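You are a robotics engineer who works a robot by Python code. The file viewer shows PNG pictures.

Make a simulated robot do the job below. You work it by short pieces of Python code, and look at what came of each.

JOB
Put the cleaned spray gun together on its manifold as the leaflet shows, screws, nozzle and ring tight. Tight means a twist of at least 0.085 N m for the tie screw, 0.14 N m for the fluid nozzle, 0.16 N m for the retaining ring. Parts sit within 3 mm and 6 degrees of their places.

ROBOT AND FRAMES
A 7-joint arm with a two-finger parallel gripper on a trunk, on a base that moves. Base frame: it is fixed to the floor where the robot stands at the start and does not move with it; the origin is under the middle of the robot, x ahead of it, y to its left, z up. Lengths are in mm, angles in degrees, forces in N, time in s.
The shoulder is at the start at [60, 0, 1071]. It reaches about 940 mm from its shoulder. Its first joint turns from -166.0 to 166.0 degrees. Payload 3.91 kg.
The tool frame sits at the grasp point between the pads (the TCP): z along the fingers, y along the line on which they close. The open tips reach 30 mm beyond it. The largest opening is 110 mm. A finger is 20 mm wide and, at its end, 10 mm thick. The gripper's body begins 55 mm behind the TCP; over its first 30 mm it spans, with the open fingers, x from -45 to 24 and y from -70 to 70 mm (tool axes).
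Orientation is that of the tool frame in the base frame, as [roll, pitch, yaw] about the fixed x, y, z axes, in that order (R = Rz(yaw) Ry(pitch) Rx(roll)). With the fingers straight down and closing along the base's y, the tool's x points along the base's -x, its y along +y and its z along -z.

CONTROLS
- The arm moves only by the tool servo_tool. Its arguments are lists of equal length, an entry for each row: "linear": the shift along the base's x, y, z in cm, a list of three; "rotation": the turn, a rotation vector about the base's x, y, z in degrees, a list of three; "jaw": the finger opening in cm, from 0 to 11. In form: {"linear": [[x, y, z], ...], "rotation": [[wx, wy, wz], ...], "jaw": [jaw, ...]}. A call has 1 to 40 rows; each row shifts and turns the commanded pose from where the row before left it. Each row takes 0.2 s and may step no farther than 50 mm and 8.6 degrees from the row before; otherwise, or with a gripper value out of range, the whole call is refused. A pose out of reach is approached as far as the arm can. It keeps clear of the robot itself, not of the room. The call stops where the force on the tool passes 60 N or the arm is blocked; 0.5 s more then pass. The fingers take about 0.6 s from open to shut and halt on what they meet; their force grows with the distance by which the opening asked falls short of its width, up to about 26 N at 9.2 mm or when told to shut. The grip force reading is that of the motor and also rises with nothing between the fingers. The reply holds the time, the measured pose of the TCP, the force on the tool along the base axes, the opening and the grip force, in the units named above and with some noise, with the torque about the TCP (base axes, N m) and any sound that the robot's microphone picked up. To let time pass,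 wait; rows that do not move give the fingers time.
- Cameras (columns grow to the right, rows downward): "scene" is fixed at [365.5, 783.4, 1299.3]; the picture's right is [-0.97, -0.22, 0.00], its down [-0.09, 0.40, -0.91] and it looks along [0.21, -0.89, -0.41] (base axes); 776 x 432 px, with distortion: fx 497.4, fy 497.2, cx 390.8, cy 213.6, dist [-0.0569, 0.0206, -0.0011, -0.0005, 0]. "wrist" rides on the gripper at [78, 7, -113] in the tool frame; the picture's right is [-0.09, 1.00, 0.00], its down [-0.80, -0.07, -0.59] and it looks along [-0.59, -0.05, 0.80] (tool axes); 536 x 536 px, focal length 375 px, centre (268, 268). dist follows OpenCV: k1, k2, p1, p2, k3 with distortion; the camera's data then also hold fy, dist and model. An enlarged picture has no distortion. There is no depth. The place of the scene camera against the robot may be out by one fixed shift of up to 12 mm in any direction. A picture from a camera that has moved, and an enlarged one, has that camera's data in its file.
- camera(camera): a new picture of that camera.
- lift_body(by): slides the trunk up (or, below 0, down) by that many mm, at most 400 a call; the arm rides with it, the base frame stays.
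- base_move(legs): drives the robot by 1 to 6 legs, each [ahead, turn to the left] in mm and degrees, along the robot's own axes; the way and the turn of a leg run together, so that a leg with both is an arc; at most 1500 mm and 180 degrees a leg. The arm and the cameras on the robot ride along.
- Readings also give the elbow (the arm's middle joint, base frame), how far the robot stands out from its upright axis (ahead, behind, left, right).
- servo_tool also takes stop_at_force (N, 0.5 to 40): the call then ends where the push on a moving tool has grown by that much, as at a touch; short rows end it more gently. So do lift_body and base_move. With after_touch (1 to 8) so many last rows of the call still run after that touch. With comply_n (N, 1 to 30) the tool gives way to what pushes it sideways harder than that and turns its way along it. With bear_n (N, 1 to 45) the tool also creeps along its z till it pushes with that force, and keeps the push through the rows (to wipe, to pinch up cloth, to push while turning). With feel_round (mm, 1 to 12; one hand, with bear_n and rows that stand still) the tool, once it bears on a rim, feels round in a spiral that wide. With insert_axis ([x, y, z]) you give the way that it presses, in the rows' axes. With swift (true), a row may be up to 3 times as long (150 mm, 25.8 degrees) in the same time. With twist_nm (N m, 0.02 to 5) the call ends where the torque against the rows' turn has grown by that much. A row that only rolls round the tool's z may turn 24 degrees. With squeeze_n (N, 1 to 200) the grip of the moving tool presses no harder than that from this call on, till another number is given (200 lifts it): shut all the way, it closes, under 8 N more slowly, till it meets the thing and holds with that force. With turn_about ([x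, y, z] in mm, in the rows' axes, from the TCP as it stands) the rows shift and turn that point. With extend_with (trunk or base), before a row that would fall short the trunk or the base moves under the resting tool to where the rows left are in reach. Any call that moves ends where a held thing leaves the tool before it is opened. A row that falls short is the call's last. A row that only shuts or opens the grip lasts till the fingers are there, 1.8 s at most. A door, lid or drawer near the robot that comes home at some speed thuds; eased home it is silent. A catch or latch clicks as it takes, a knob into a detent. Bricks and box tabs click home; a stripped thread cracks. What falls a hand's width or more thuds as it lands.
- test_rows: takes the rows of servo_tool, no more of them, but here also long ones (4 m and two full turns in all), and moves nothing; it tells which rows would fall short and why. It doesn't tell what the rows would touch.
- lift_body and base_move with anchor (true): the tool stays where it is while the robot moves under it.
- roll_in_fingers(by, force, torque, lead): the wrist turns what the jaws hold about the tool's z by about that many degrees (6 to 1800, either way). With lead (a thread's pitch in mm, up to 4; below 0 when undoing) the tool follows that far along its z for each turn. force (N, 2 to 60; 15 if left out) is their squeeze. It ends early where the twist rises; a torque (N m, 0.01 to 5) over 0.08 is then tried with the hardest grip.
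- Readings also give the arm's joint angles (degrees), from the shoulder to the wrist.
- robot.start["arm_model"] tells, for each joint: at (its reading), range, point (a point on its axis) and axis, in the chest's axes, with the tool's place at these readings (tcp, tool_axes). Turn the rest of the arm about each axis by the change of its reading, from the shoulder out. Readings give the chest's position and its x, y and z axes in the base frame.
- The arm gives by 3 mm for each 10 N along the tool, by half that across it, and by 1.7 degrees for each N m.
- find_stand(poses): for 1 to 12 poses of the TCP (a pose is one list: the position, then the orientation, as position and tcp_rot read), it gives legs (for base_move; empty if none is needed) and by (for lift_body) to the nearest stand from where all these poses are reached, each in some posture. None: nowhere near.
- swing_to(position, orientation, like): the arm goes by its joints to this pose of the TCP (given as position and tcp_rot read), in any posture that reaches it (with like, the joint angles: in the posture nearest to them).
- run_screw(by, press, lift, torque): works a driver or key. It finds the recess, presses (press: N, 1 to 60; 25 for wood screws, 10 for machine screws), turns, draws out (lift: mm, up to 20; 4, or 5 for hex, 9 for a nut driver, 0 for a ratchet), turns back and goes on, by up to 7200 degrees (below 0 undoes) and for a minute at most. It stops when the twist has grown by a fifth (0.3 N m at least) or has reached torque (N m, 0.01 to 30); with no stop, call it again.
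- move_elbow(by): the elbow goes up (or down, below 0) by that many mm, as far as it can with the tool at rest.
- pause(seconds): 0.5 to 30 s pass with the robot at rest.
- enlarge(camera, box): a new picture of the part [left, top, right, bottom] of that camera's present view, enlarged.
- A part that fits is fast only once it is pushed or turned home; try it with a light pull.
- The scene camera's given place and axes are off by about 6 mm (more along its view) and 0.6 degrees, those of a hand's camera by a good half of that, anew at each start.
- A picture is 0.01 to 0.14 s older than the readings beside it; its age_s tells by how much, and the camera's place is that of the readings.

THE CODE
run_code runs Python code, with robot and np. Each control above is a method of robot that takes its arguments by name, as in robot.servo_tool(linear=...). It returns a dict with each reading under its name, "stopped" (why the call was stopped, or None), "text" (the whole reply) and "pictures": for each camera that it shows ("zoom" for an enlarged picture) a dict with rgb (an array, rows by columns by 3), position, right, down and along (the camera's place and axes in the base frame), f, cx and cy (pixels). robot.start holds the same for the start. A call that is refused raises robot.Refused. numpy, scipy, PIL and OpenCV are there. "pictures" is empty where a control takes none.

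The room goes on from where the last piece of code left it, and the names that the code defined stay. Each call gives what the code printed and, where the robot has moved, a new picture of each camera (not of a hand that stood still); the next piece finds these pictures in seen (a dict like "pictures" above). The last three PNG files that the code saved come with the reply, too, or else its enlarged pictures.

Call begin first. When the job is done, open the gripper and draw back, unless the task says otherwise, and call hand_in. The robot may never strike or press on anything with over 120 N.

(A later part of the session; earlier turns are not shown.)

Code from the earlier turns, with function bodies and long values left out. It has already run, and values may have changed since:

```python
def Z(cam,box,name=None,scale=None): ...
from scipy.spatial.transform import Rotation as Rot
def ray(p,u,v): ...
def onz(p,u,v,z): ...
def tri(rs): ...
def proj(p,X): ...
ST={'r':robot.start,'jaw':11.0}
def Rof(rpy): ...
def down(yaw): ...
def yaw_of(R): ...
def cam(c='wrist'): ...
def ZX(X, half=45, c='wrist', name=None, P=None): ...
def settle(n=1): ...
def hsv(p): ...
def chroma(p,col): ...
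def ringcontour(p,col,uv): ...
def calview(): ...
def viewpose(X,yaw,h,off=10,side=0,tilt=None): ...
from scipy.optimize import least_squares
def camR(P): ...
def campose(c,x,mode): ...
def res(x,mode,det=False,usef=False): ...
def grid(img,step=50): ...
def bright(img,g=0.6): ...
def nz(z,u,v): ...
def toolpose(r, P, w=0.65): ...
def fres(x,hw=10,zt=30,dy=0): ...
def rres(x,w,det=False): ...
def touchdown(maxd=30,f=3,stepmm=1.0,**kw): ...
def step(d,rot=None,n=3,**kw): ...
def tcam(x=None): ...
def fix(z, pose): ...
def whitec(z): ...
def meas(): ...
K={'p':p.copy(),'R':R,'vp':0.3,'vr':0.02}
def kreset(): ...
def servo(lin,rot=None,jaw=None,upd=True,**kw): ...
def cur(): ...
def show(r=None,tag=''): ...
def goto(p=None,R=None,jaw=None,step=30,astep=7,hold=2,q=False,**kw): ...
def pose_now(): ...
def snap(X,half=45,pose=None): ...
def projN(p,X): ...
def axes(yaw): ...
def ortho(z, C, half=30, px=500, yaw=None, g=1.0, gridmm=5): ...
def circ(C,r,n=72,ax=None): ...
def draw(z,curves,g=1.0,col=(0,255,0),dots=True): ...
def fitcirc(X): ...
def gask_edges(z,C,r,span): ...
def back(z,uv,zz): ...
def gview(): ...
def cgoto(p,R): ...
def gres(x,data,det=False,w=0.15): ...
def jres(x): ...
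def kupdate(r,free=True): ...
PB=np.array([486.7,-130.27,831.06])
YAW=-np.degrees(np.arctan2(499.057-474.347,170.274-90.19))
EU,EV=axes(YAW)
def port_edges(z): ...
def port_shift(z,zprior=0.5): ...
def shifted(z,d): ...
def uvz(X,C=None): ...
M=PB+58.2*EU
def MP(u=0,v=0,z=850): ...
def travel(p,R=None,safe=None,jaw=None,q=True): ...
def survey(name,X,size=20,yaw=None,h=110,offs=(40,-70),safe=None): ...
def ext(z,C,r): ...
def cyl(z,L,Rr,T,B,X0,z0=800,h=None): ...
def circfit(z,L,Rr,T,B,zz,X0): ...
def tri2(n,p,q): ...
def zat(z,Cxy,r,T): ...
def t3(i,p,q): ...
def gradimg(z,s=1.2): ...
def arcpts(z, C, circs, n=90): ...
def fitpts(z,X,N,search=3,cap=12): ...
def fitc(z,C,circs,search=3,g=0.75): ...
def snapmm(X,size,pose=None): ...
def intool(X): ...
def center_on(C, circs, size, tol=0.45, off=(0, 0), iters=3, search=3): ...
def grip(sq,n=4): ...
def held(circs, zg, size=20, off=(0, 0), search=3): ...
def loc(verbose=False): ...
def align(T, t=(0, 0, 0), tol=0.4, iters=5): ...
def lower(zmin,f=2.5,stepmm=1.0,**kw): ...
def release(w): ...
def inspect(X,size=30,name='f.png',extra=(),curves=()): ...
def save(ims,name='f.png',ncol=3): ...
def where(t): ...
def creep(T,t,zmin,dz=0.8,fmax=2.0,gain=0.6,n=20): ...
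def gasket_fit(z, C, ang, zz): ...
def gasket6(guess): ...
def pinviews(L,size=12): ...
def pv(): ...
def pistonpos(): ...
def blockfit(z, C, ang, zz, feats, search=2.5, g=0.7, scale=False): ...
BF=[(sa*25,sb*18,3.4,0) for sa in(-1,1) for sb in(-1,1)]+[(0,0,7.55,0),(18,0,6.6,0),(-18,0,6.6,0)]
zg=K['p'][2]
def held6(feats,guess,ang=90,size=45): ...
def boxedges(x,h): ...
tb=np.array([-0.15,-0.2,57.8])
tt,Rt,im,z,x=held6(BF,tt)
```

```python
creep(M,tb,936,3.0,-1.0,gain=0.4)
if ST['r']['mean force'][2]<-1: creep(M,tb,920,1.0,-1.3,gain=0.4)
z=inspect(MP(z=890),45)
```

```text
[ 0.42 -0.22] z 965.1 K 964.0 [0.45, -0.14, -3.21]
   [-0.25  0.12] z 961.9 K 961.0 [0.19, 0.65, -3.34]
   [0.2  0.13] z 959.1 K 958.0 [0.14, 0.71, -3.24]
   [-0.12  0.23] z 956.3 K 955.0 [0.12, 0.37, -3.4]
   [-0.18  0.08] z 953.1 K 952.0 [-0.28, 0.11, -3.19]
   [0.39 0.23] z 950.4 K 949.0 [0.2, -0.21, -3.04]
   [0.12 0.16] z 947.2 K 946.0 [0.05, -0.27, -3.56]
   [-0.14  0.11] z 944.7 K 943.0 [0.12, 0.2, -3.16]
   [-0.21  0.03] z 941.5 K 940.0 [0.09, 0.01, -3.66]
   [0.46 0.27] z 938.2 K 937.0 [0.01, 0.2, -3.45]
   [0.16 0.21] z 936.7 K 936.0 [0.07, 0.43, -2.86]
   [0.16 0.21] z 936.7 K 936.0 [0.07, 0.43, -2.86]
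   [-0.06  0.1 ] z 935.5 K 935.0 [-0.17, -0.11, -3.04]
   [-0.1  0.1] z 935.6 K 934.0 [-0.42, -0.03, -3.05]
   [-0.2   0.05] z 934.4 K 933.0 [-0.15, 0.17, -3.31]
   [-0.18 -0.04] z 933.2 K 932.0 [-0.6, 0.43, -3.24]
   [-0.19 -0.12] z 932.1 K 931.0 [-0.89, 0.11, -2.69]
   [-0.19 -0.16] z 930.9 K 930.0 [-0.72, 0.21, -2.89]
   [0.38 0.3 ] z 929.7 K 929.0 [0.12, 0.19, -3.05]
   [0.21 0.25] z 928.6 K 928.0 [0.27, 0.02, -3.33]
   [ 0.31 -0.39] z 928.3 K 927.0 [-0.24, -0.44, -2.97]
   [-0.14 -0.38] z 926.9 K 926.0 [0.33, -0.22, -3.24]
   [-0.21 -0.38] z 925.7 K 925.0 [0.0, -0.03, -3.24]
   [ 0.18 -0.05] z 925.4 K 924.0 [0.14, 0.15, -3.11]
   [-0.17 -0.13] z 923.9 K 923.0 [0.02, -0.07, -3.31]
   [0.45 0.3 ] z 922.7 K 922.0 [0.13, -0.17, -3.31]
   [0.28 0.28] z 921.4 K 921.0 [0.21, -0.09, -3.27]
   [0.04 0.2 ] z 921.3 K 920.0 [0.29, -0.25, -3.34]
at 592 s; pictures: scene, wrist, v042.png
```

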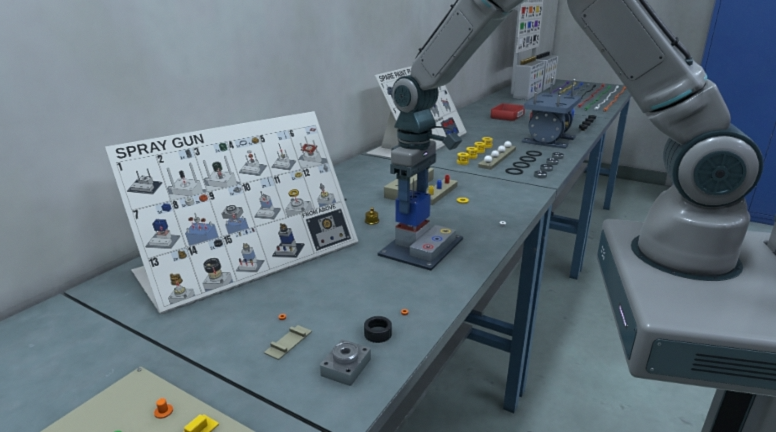

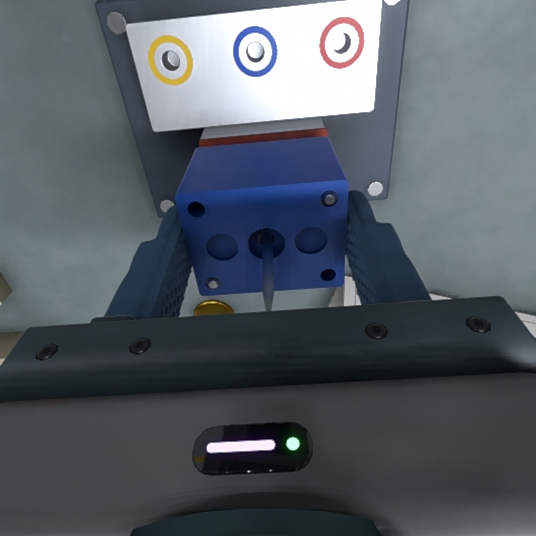

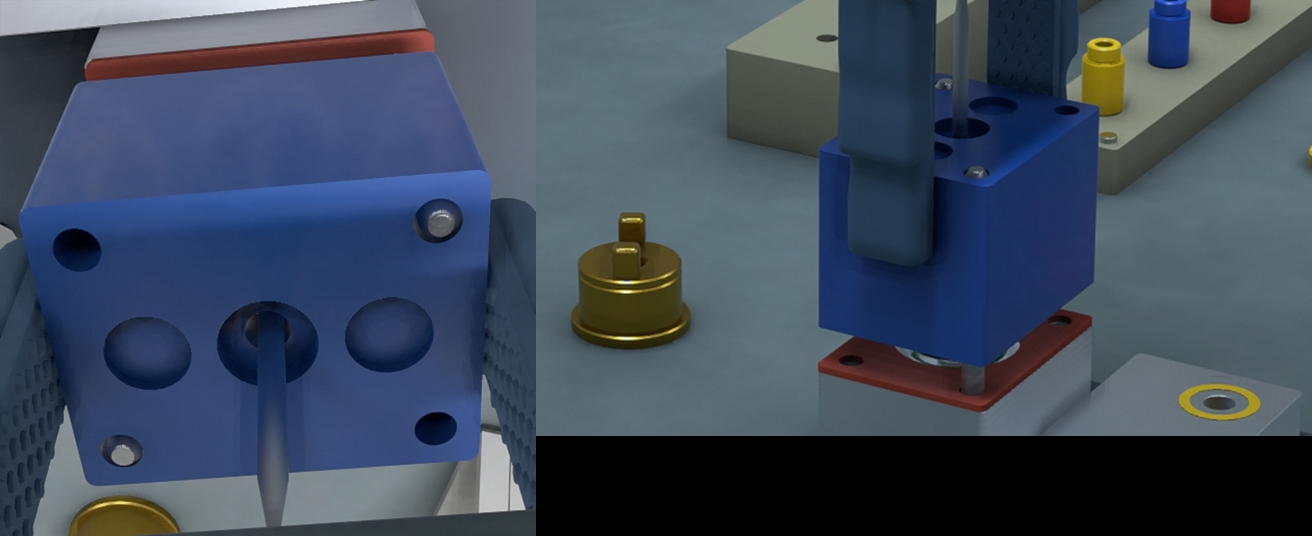

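```python
creep(M,tb,906,1.2,0.0,gain=0.4)
if ST['r']['mean force'][2]>0:
    release(8.0)
    goto([K['p'][0],K['p'][1],1005],step=12)
    L=loc(); z=snapmm(MP(z=901.5),45,L); C,ang,s_,im=blockfit(z,M,YAW+90,901.5,BF); print(uvz(C,M),ang-YAW-90,s_)
    save([im,ZX(MP(z=890),32,'scene')['rgb']])
```

```text
[0.04 0.2 ] z 921.3 K 920.0 [0.29, -0.25, -3.34]
   [-0.03 -0.29] z 919.8 K 918.8 [-0.17, 0.03, -3.17]
   [-0.19 -0.3 ] z 918.5 K 917.6 [-0.11, -0.45, -2.73]
   [-0.18 -0.3 ] z 917.3 K 916.4 [-0.5, -0.18, -3.0]
   [-0.17 -0.31] z 916.1 K 915.2 [-1.07, 0.03, -2.73]
   [-0.17 -0.3 ] z 914.9 K 914.0 [-0.74, 0.55, -3.16]
   [0.41 0.18] z 913.7 K 912.8 [-0.02, -0.17, -3.2]
   [0.23 0.13] z 912.5 K 911.6 [-0.14, -0.13, -3.4]
   [-0.15  0.04] z 911.7 K 910.4 [-0.29, 0.18, -2.85]
   [-0.16 -0.  ] z 910.7 K 909.2 [-0.57, 0.43, -3.22]
   [-0.15  0.1 ] z 910.5 K 908.0 [-0.81, 0.03, -0.22]
   [-0.16  0.18] z 910.5 K 906.8 [-0.05, 0.34, 2.87]
 t 606.0 p [541.7, -148.8, 1004.9] K [ 541.9 -147.7 1004.8] yaw -17.3 tilt(0.2,0.2) F [-0.02, -0.25, 0.28] T [-0.01, 0.0, -0.04] w 80.1 g 0.0 
  block [ 542.871 -147.819   72.659    1.007] res 1.16
[  0.65  -0.21 901.5 ] -0.19324917438214584 1.0069894253006761
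at 606 s; pictures: scene, wrist, v043.png
```

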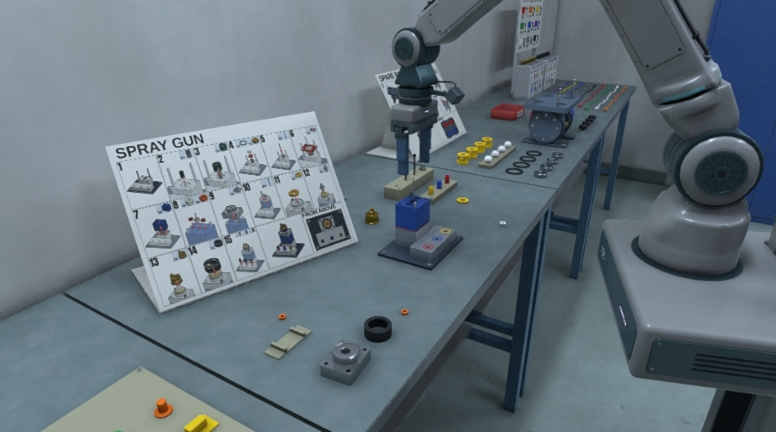

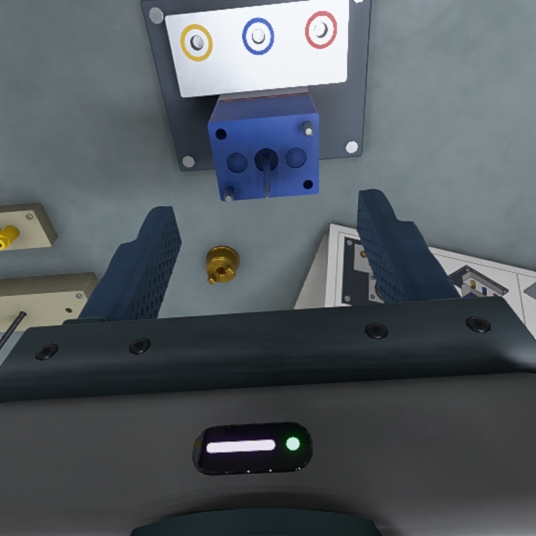

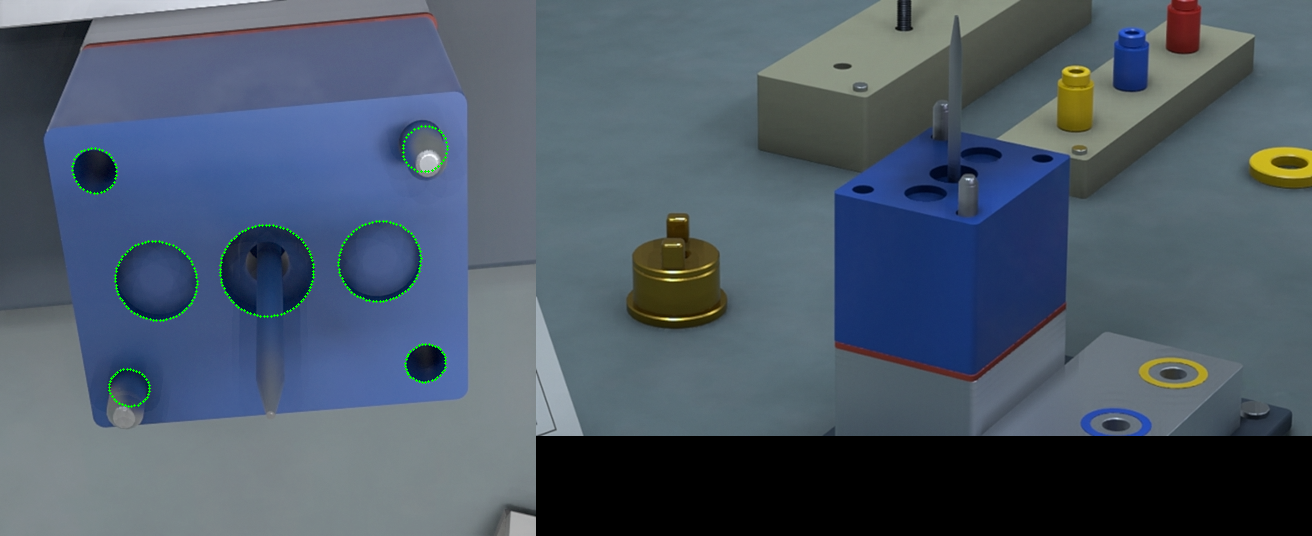

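```python
PB[2]=830.0; PORTS={'yellow':PB-42*EV,'blue':PB,'red':PB+42*EV}
M=PB+58.0*EU; M[2]=850
OS=[(6.0,803.8,'far'),(6.0,800.5,'near2'),(3.0,803.8,'near')]
YO=YAW-57
def pick_small(C,circs,size,tipz,wopen,wnear,sq,yaw,safe=1005):
    C=np.array(C,float)
    travel([C[0],C[1],865],down(yaw),safe=safe,jaw=wopen)
    C,im=center_on(C,circs,size,tol=1.0,iters=1)
    goto([C[0],C[1],835],q=True)
    lower(827,2,0.7)
    z0=ST['r']['position'][2]; K['p'][2]=830.0
    step([0,0,tipz],upd=False)
    C,im=center_on(C,circs,size,tol=0.6,iters=3,search=2)
    servo([[0,0,0]]*3,jaw=wnear)
    grip(sq); zg=K['p'][2]
    goto([K['p'][0],K['p'][1],zg+40],step=10,q=True)
    t,im2=held(circs,zg,size,search=2)
    save([im,im2,ZX(K['p']-[0,0,30],10,'scene')['rgb']])
    return t,zg
t,zg=pick_small([506.5,103.4,800],OS,16,1.6,2.6,1.7,6,YO)
```

```text
seen [506.35 103.33] err [-0.08  0.25] score 10.9
lower TOUCH t 613.5 p [507.4, 103.8, 830.1] K [506.8 103.4 829.8] yaw -74.3 tilt(0.1,0.2) F [0.58, -0.09, 0.07] T [-0.03, -0.02, 0.05] w 25.6 g 0.1 
  seen [506.64 103.05] err [-0.2 -0.4] score 9.2
grip t 617.4 p [507.4, 102.9, 832.2] K [506.8 103.4 831.6] yaw -74.3 tilt(0.0,0.2) F [0.02, 0.05, 0.19] T [-0.01, 0.01, 0.0] w 10.5 g 11.8 
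held at [-1.14 -0.1  27.8 ] score 8.8
at 619 s; pictures: scene, wrist, v044.png
```

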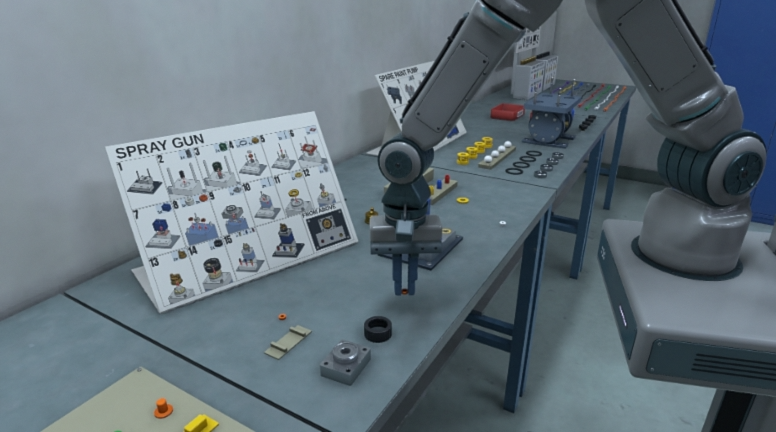

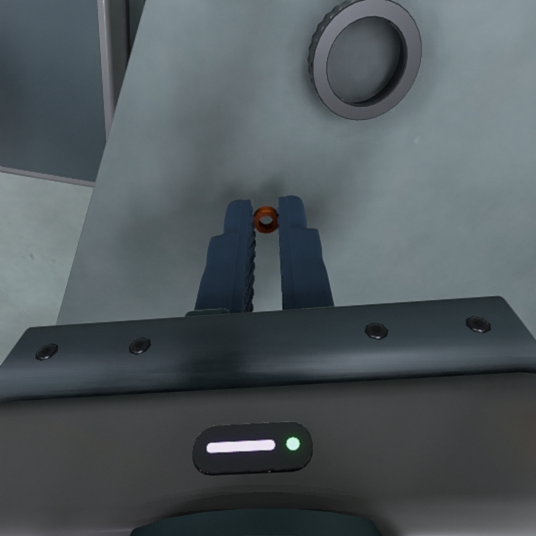

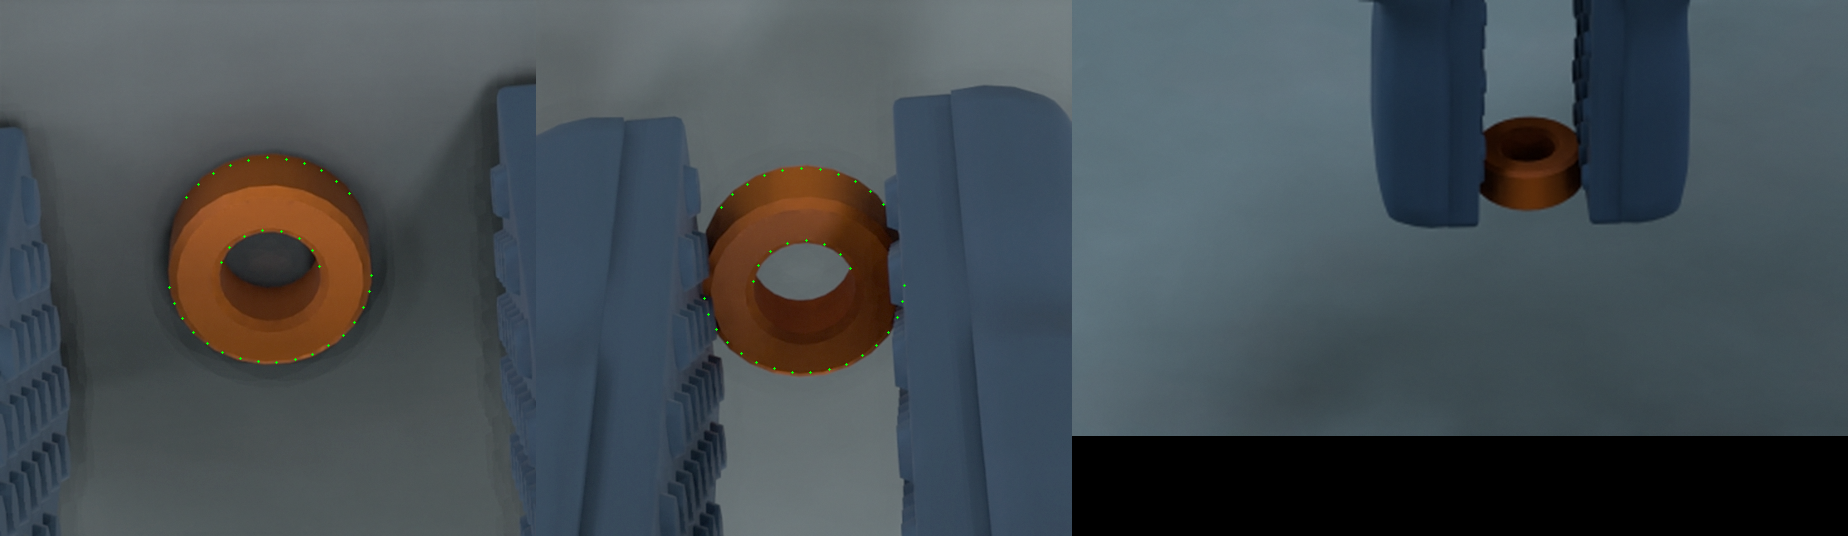

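```python
t=np.array([-0.75,-0.1,29])
T=MP(0,18)
travel([T[0],T[1],1005],down(YO),safe=1005)
L=loc(True); z=snapmm(MP(z=901.5),45,L)
BF2=[(25,-18,3.4,0),(-25,18,3.4,0),(0,0,7.55,0),(18,0,6.6,0),(-18,0,6.6,0)]
C,ang,s_,im=blockfit(z,M,YAW+90,901.5,BF2); print(uvz(C,M),ang-YAW-90,s_)
BC=C.copy(); T=BC+18*EV
L=align(T,t,0.7)
goto([K['p'][0],K['p'][1],950],step=8,stop_at_force=3)
L=align(T,t,0.7)
z=snapmm(np.r_[T[:2],905],32,L)
save([im,draw(z,[circ(T,6.6)],0.7),ZX(MP(z=920),25,'scene')['rgb']])
```

```text
loc [-1.01  1.12  0.95  1.44  0.05] 3 0.029
  block [ 542.427 -147.804   72.754    1.004] res 0.06
[  0.42  -0.32 901.5 ] -0.09791342760409805 1.0036912781693625
  loc [-1.01  1.12  0.95  1.44  0.05] 3 0.029
  err uv [ 1.87 -0.04] z 1006.0 yaw -57.0
  loc [-0.84  0.64  0.63  1.44  0.01] 3 0.027
  err uv [-0.31  0.41] z 1005.7 yaw -57.04
 t 625.9 p [549.1, -131.2, 948.4] K [ 548.7 -131.1  949.5] yaw -74.2 tilt(0.1,-0.1) F [0.15, -0.06, 0.25] T [0.01, 0.03, 0.01] w 10.5 g 12.1 
  loc [-0.36  0.73 -0.37  1.45  0.  ] 3 0.029
  err uv [-0.87  0.32] z 949.2 yaw -57.06
  loc [ 0.52  0.15 -0.01  1.45  0.01] 3 0.027
  err uv [-1.01  0.3 ] z 949.5 yaw -57.05
  loc [ 0.21  0.39 -0.06  1.45  0.  ] 3 0.026
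  err uv [ 0.37 -0.14] z 949.5 yaw -57.06
at 628 s; pictures: scene, wrist, v045.png
```

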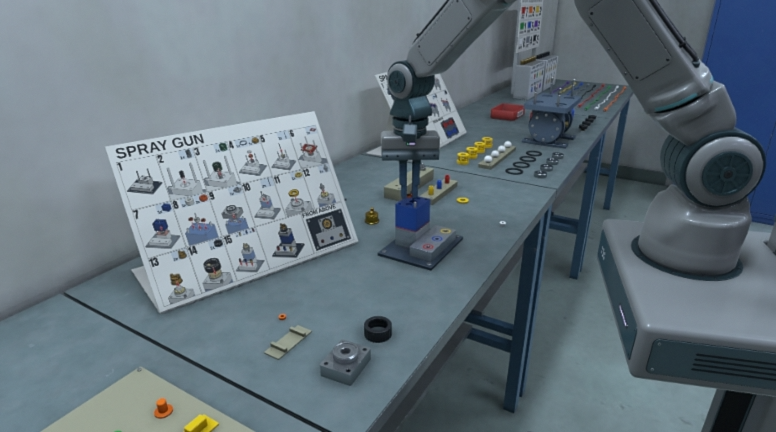

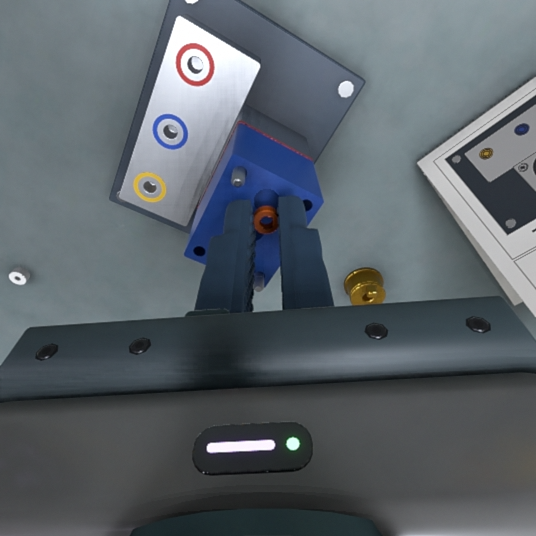

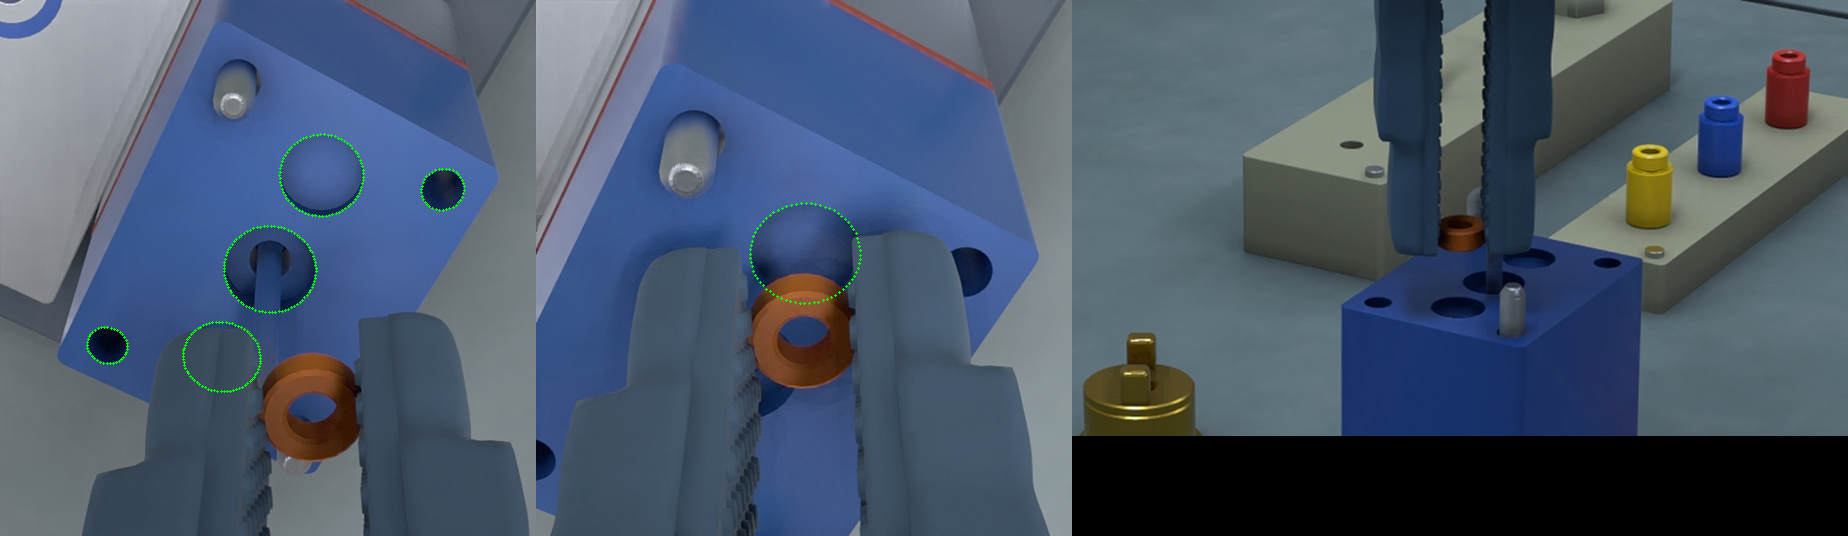

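```python
r=goto([K['p'][0],K['p'][1],936],step=2,stop_at_force=2)
creep(T,t,930,0.8,1.0,gain=0.6)
z=inspect(np.r_[T[:2],903],18,curves=[circ(T,6.6)])
```

```text
t 629.6 p [547.5, -129.5, 936.6] K [ 547.3 -129.7  936.1] yaw -74.2 tilt(0.1,-0.1) F [0.48, 0.03, 0.2] T [-0.02, 0.03, 0.0] w 10.5 g 12.1 
   [ 0.25 -0.58] z 936.2 K 936.1 [0.48, 0.03, 0.2]
   [ 0.32 -0.68] z 935.2 K 935.3 [-0.23, -0.06, -0.21]
   [-0.26  0.14] z 935.1 K 934.5 [0.38, -0.06, -0.2]
   [0.56 0.59] z 933.9 K 933.7 [-0.01, 0.14, -0.07]
   [0.55 0.56] z 932.8 K 932.9 [0.19, 0.32, -0.07]
   [-0.15  0.12] z 932.1 K 932.1 [-0.19, -0.27, 0.52]
   [-0.18  0.12] z 932.0 K 931.3 [0.09, -0.2, 0.22]
   [-0.03 -0.13] z 932.1 K 930.5 [0.2, -1.74, 2.99]
at 636 s; pictures: scene, wrist, v046.png
```

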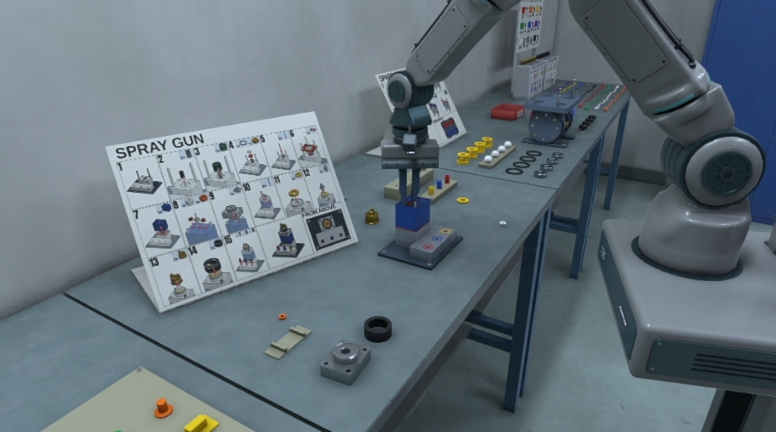

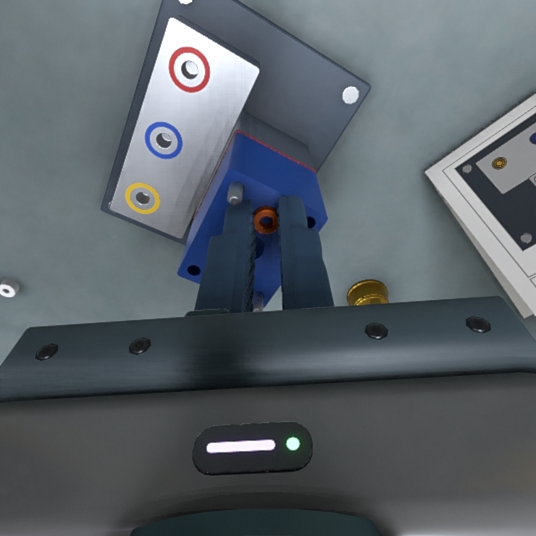

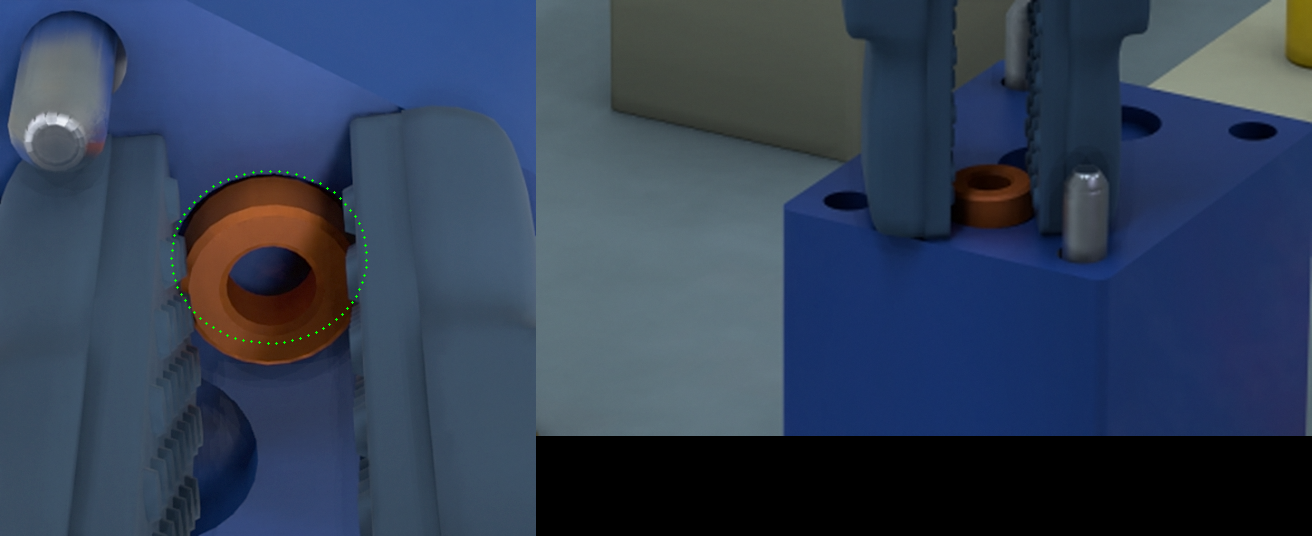

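```python
step([0,0.3,0.9],upd=False)
release(1.6)
goto([K['p'][0],K['p'][1],950],step=4,q=True)
z=inspect(np.r_[T[:2],903],18,curves=[circ(T,6.6)])
goto([K['p'][0],K['p'][1],1005],step=12,q=True)
t,zg=pick_small([704.8,165.2,800],OS,16,2.2,2.6,1.7,6,YO)
```

```text
seen [704.46 165.28] err [0.28 0.68] score 11.3
lower TOUCH t 648.6 p [705.1, 166.5, 829.3] K [704.6 165.2 829.7] yaw -74.2 tilt(-0.1,0.1) F [-0.34, -0.46, 0.51] T [0.0, 0.01, 0.0] w 25.6 g 0.2 
  seen [703.77 163.24] err [-0.8  -1.94] score 9.0
  seen [703.61 164.31] err [-0.16  1.07] score 9.5
  seen [703.63 164.11] err [ 0.02 -0.2 ] score 9.3
grip t 655.1 p [703.8, 164.6, 833.2] K [703.6 164.3 832.2] yaw -74.0 tilt(-0.2,0.0) F [-0.05, -0.05, 0.02] T [-0.01, -0.01, 0.01] w 11.1 g 11.9 
held at [-0.68 -0.14 28.4 ] score 8.1
at 656 s; pictures: scene, wrist, v047.png, v048.png
```

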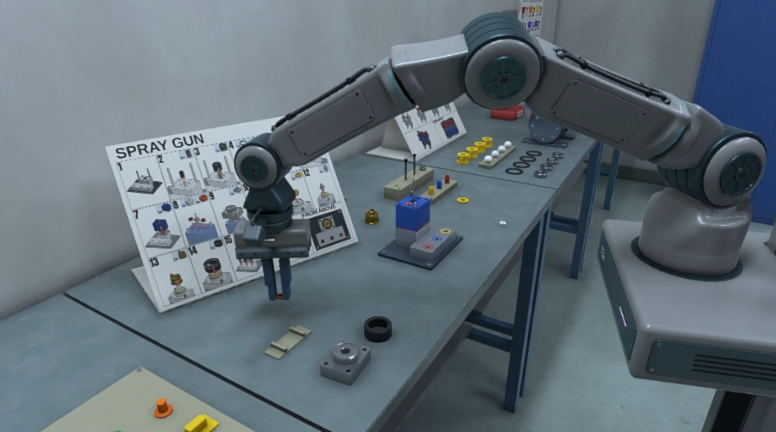

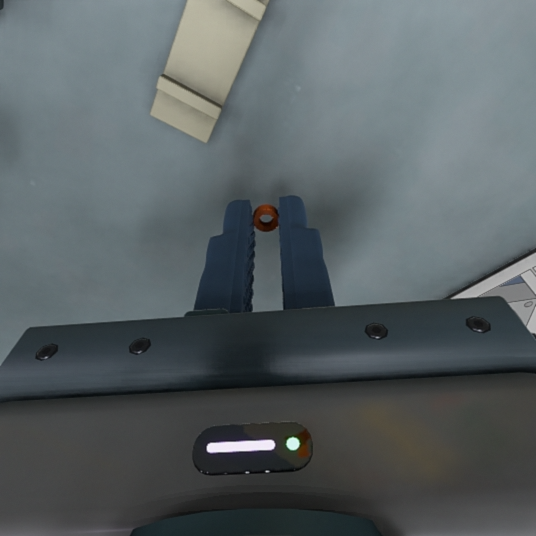

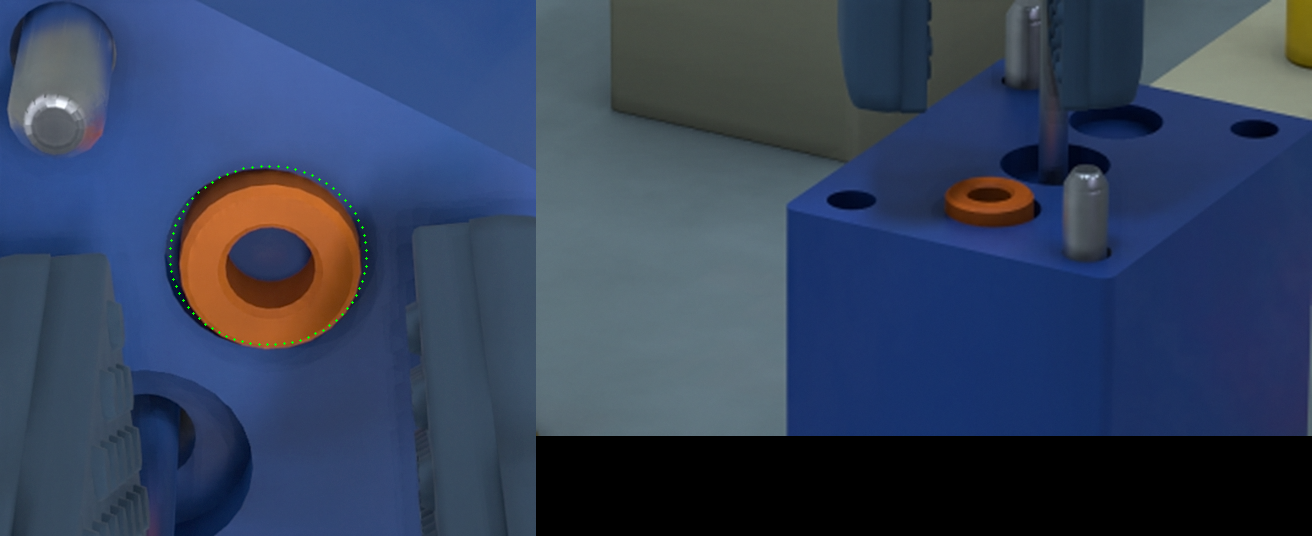

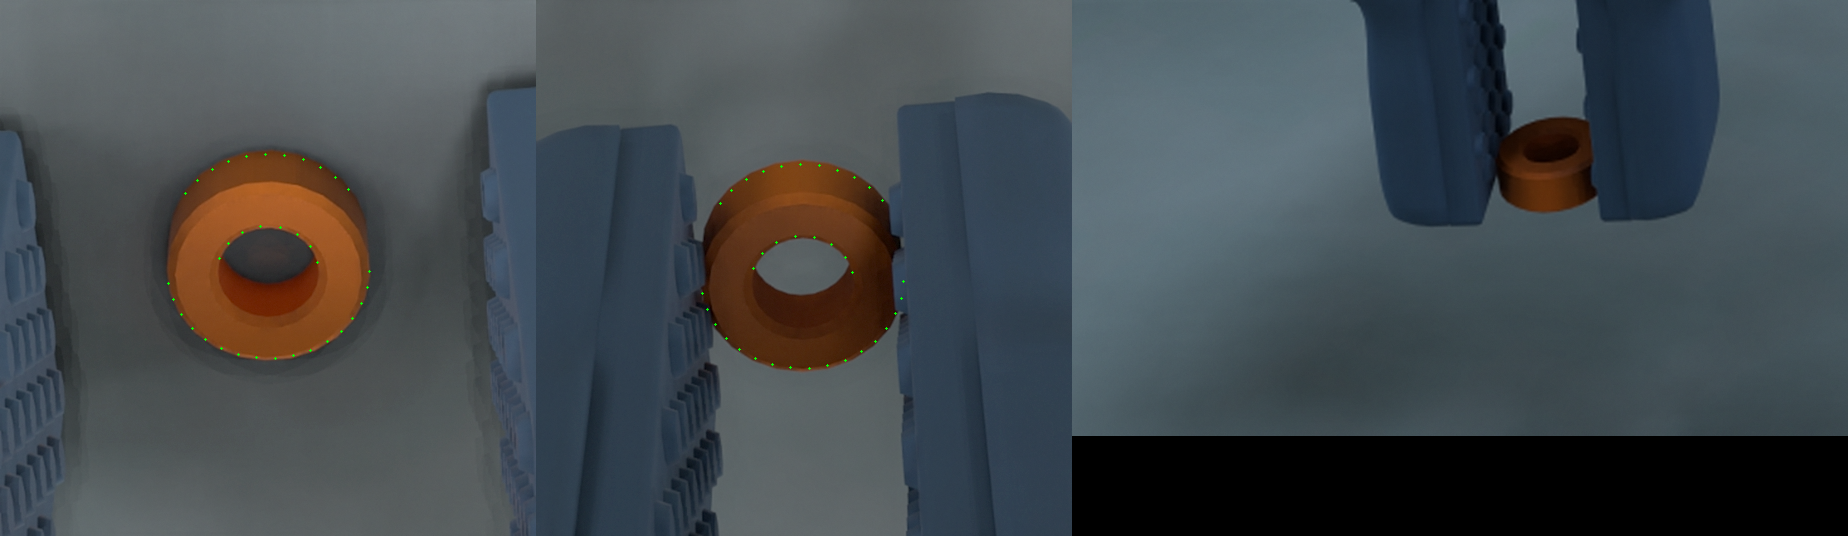

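```python
t=np.array([-0.35,-0.12,29])
T=BC-18*EV
travel([M[0]-20,M[1]+40,1005],down(YO),safe=1005)
goto([T[0],T[1],1005],q=True)
L=loc(True); z=snapmm(MP(z=901.5),45,L)
BF2=[(25,-18,3.4,0),(-25,18,3.4,0),(-18,0,6.6,0)]
C,ang,s_,im=blockfit(z,M,YAW+90,901.5,BF2); print(uvz(C,M),ang-YAW-90,s_)
BC=C.copy(); T=BC-18*axes(ang)[0]
L=align(T,t,0.7)
goto([K['p'][0],K['p'][1],950],step=5,stop_at_force=2)
L=align(T,t,0.7)
z=snapmm(np.r_[T[:2],905],32,L)
save([im,draw(z,[circ(T,6.6)],0.7),ZX(MP(z=920),25,'scene')['rgb']])
```

```text
loc [-0.27 -0.04  0.15  1.44  0.01] 2 0.025
  block [ 541.882 -147.81    73.091    1.004] res 0.02
[ -0.1   -0.49 901.5 ] 0.23873385649413592 1.004099287613425
  loc [-0.27 -0.05  0.14  1.44  0.01] 2 0.025
  err uv [-0.28  0.21] z 1005.5 yaw -56.96
 t 664.1 p [536.8, -165.5, 951.0] K [ 537.  -165.2  950.4] yaw -74.2 tilt(-0.2,0.0) F [0.7, 0.76, -0.17] T [0.03, 0.01, -0.05] w 11.1 g 11.9 
  loc [-0.45  0.1   0.12  1.45 -0.01] 2 0.022
  err uv [0.03 0.46] z 950.5 yaw -56.99
at 664 s; pictures: scene, wrist, v049.png
```

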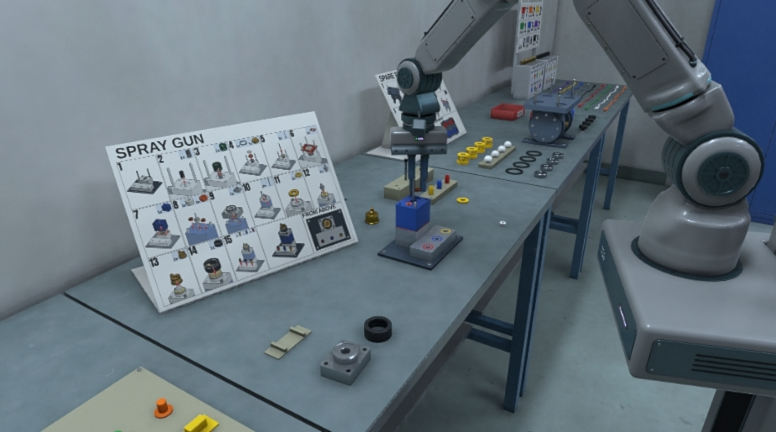

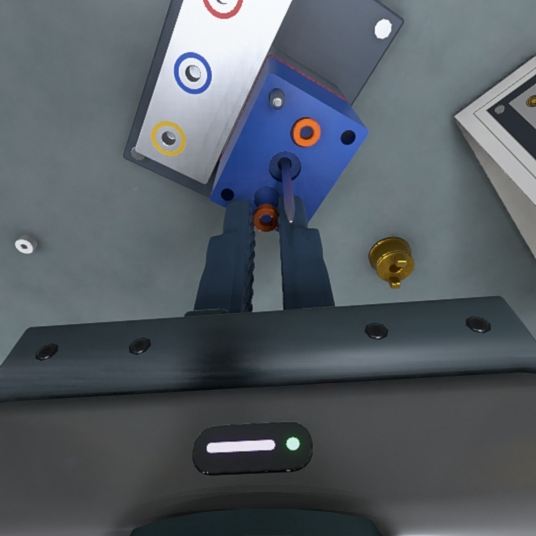

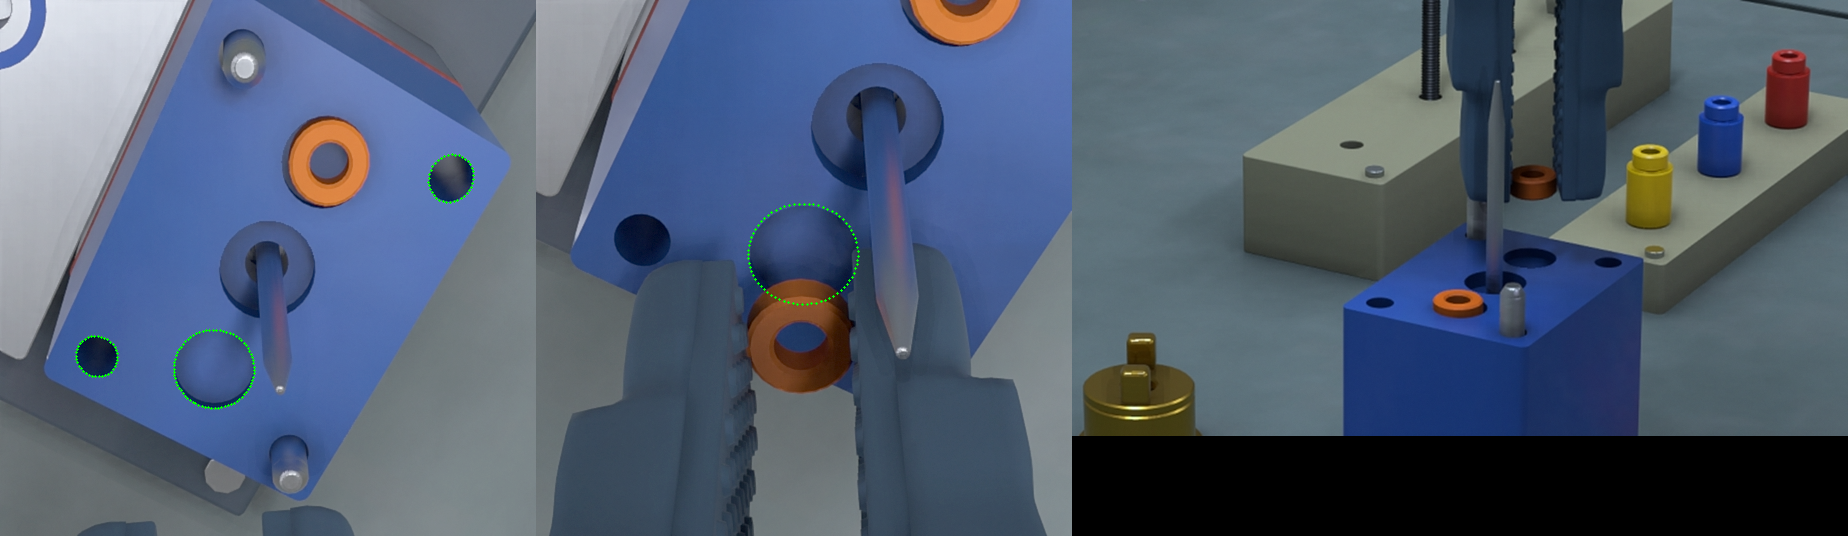

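```python
r=goto([K['p'][0],K['p'][1],936],step=2,stop_at_force=2)
creep(T,t,930.6,0.8,0.8,gain=0.5)
z=inspect(np.r_[T[:2],903],18,curves=[circ(T,6.6)])
```

```text
t 666.3 p [537.6, -164.4, 936.1] K [ 537.1 -165.   936. ] yaw -74.1 tilt(-0.2,0.0) F [-0.09, 0.0, -0.36] T [0.0, 0.02, -0.01] w 11.1 g 12.2 
   [-0.53 -0.49] z 936.2 K 936.0 [-0.09, 0.0, -0.36]
   [0.32 0.01] z 936.1 K 935.2 [-0.03, -0.13, -0.15]
   [ 0.3  -0.05] z 935.0 K 934.4 [-0.01, -0.23, -0.2]
   [-0.3   0.77] z 933.9 K 933.6 [-0.26, -0.18, 0.09]
   [ 0.15 -0.18] z 932.8 K 932.8 [0.14, 0.34, -0.25]
   [ 0.15 -0.18] z 932.8 K 932.0 [0.3, -0.37, -0.27]
   [0.02 0.09] z 932.1 K 931.2 [0.38, -0.43, 0.98]
at 672 s; pictures: scene, wrist, v050.png
```

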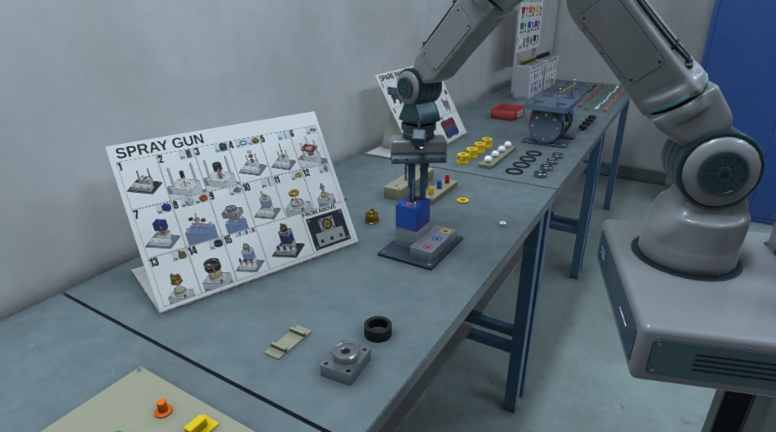

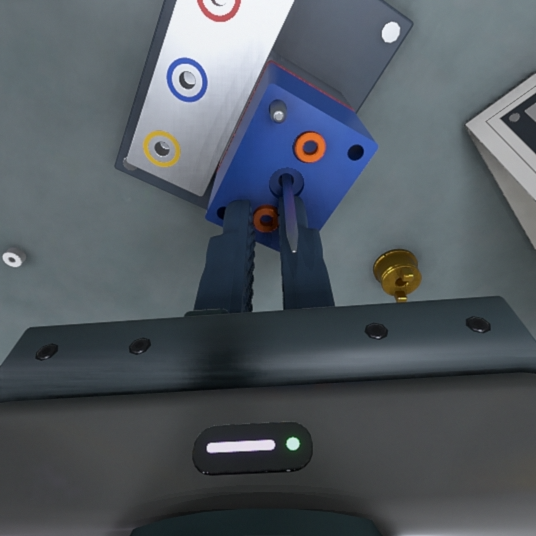

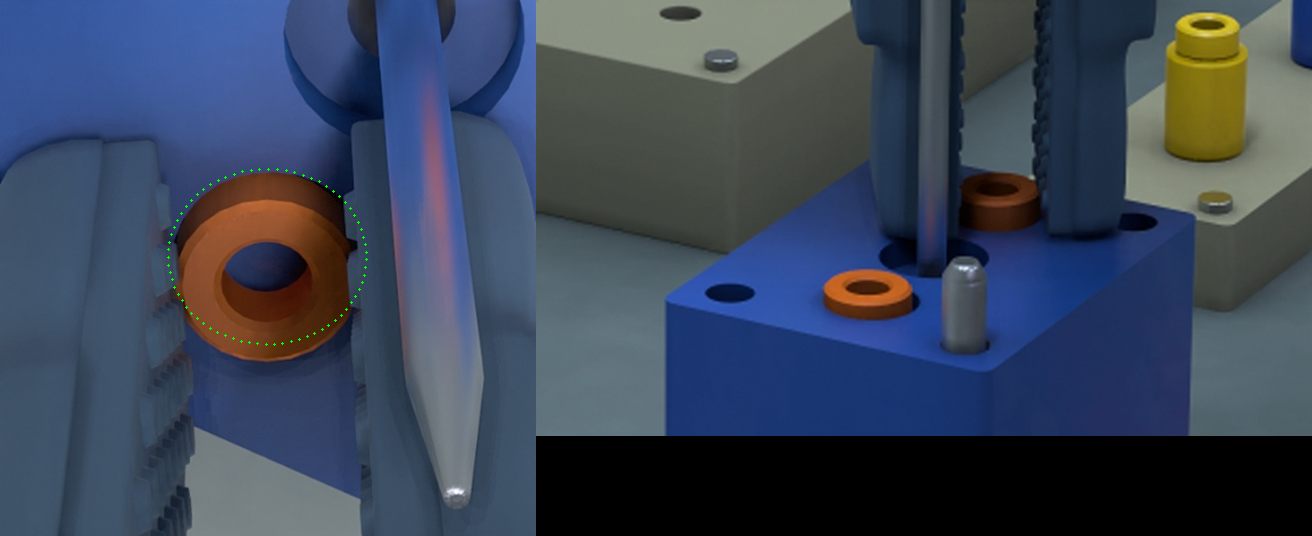

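```python
step([0,0,0.6],upd=False)
release(1.6)
goto([K['p'][0],K['p'][1],950],step=3,q=True)
z=inspect(np.r_[T[:2],903],18,curves=[circ(T,6.6)])
goto([K['p'][0],K['p'][1],1005],step=8,q=True)
WS=[(6.97,806.7,'far'),(6.97,800.5,'near2'),(2.55,806.7,'near')]
YW=YAW-90
t,zg=pick_small([354.3,-290.8,800],WS,16,3.5,2.8,1.9,6,YW)
```

```text
seen [ 354.22 -292.23] err [ 0.42 -1.61] score 8.7
lower TOUCH t 684.5 p [354.1, -292.0, 830.6] K [ 354.2 -292.7  830.8] yaw -107.2 tilt(0.2,-0.5) F [0.06, 0.32, 0.61] T [0.04, 0.02, 0.01] w 28.0 g 0.1 
  seen [ 354.24 -293.03] err [ 0.06 -0.34] score 7.7
grip t 688.8 p [354.2, -292.5, 832.5] K [ 354.2 -292.7  833.5] yaw -107.2 tilt(0.2,-0.5) F [0.13, -0.02, 0.33] T [-0.02, 0.01, 0.02] w 12.6 g 5.9 
held at [ 0.54  0.05 26.8 ] score 5.8
at 690 s; pictures: scene, wrist, v051.png, v052.png
```

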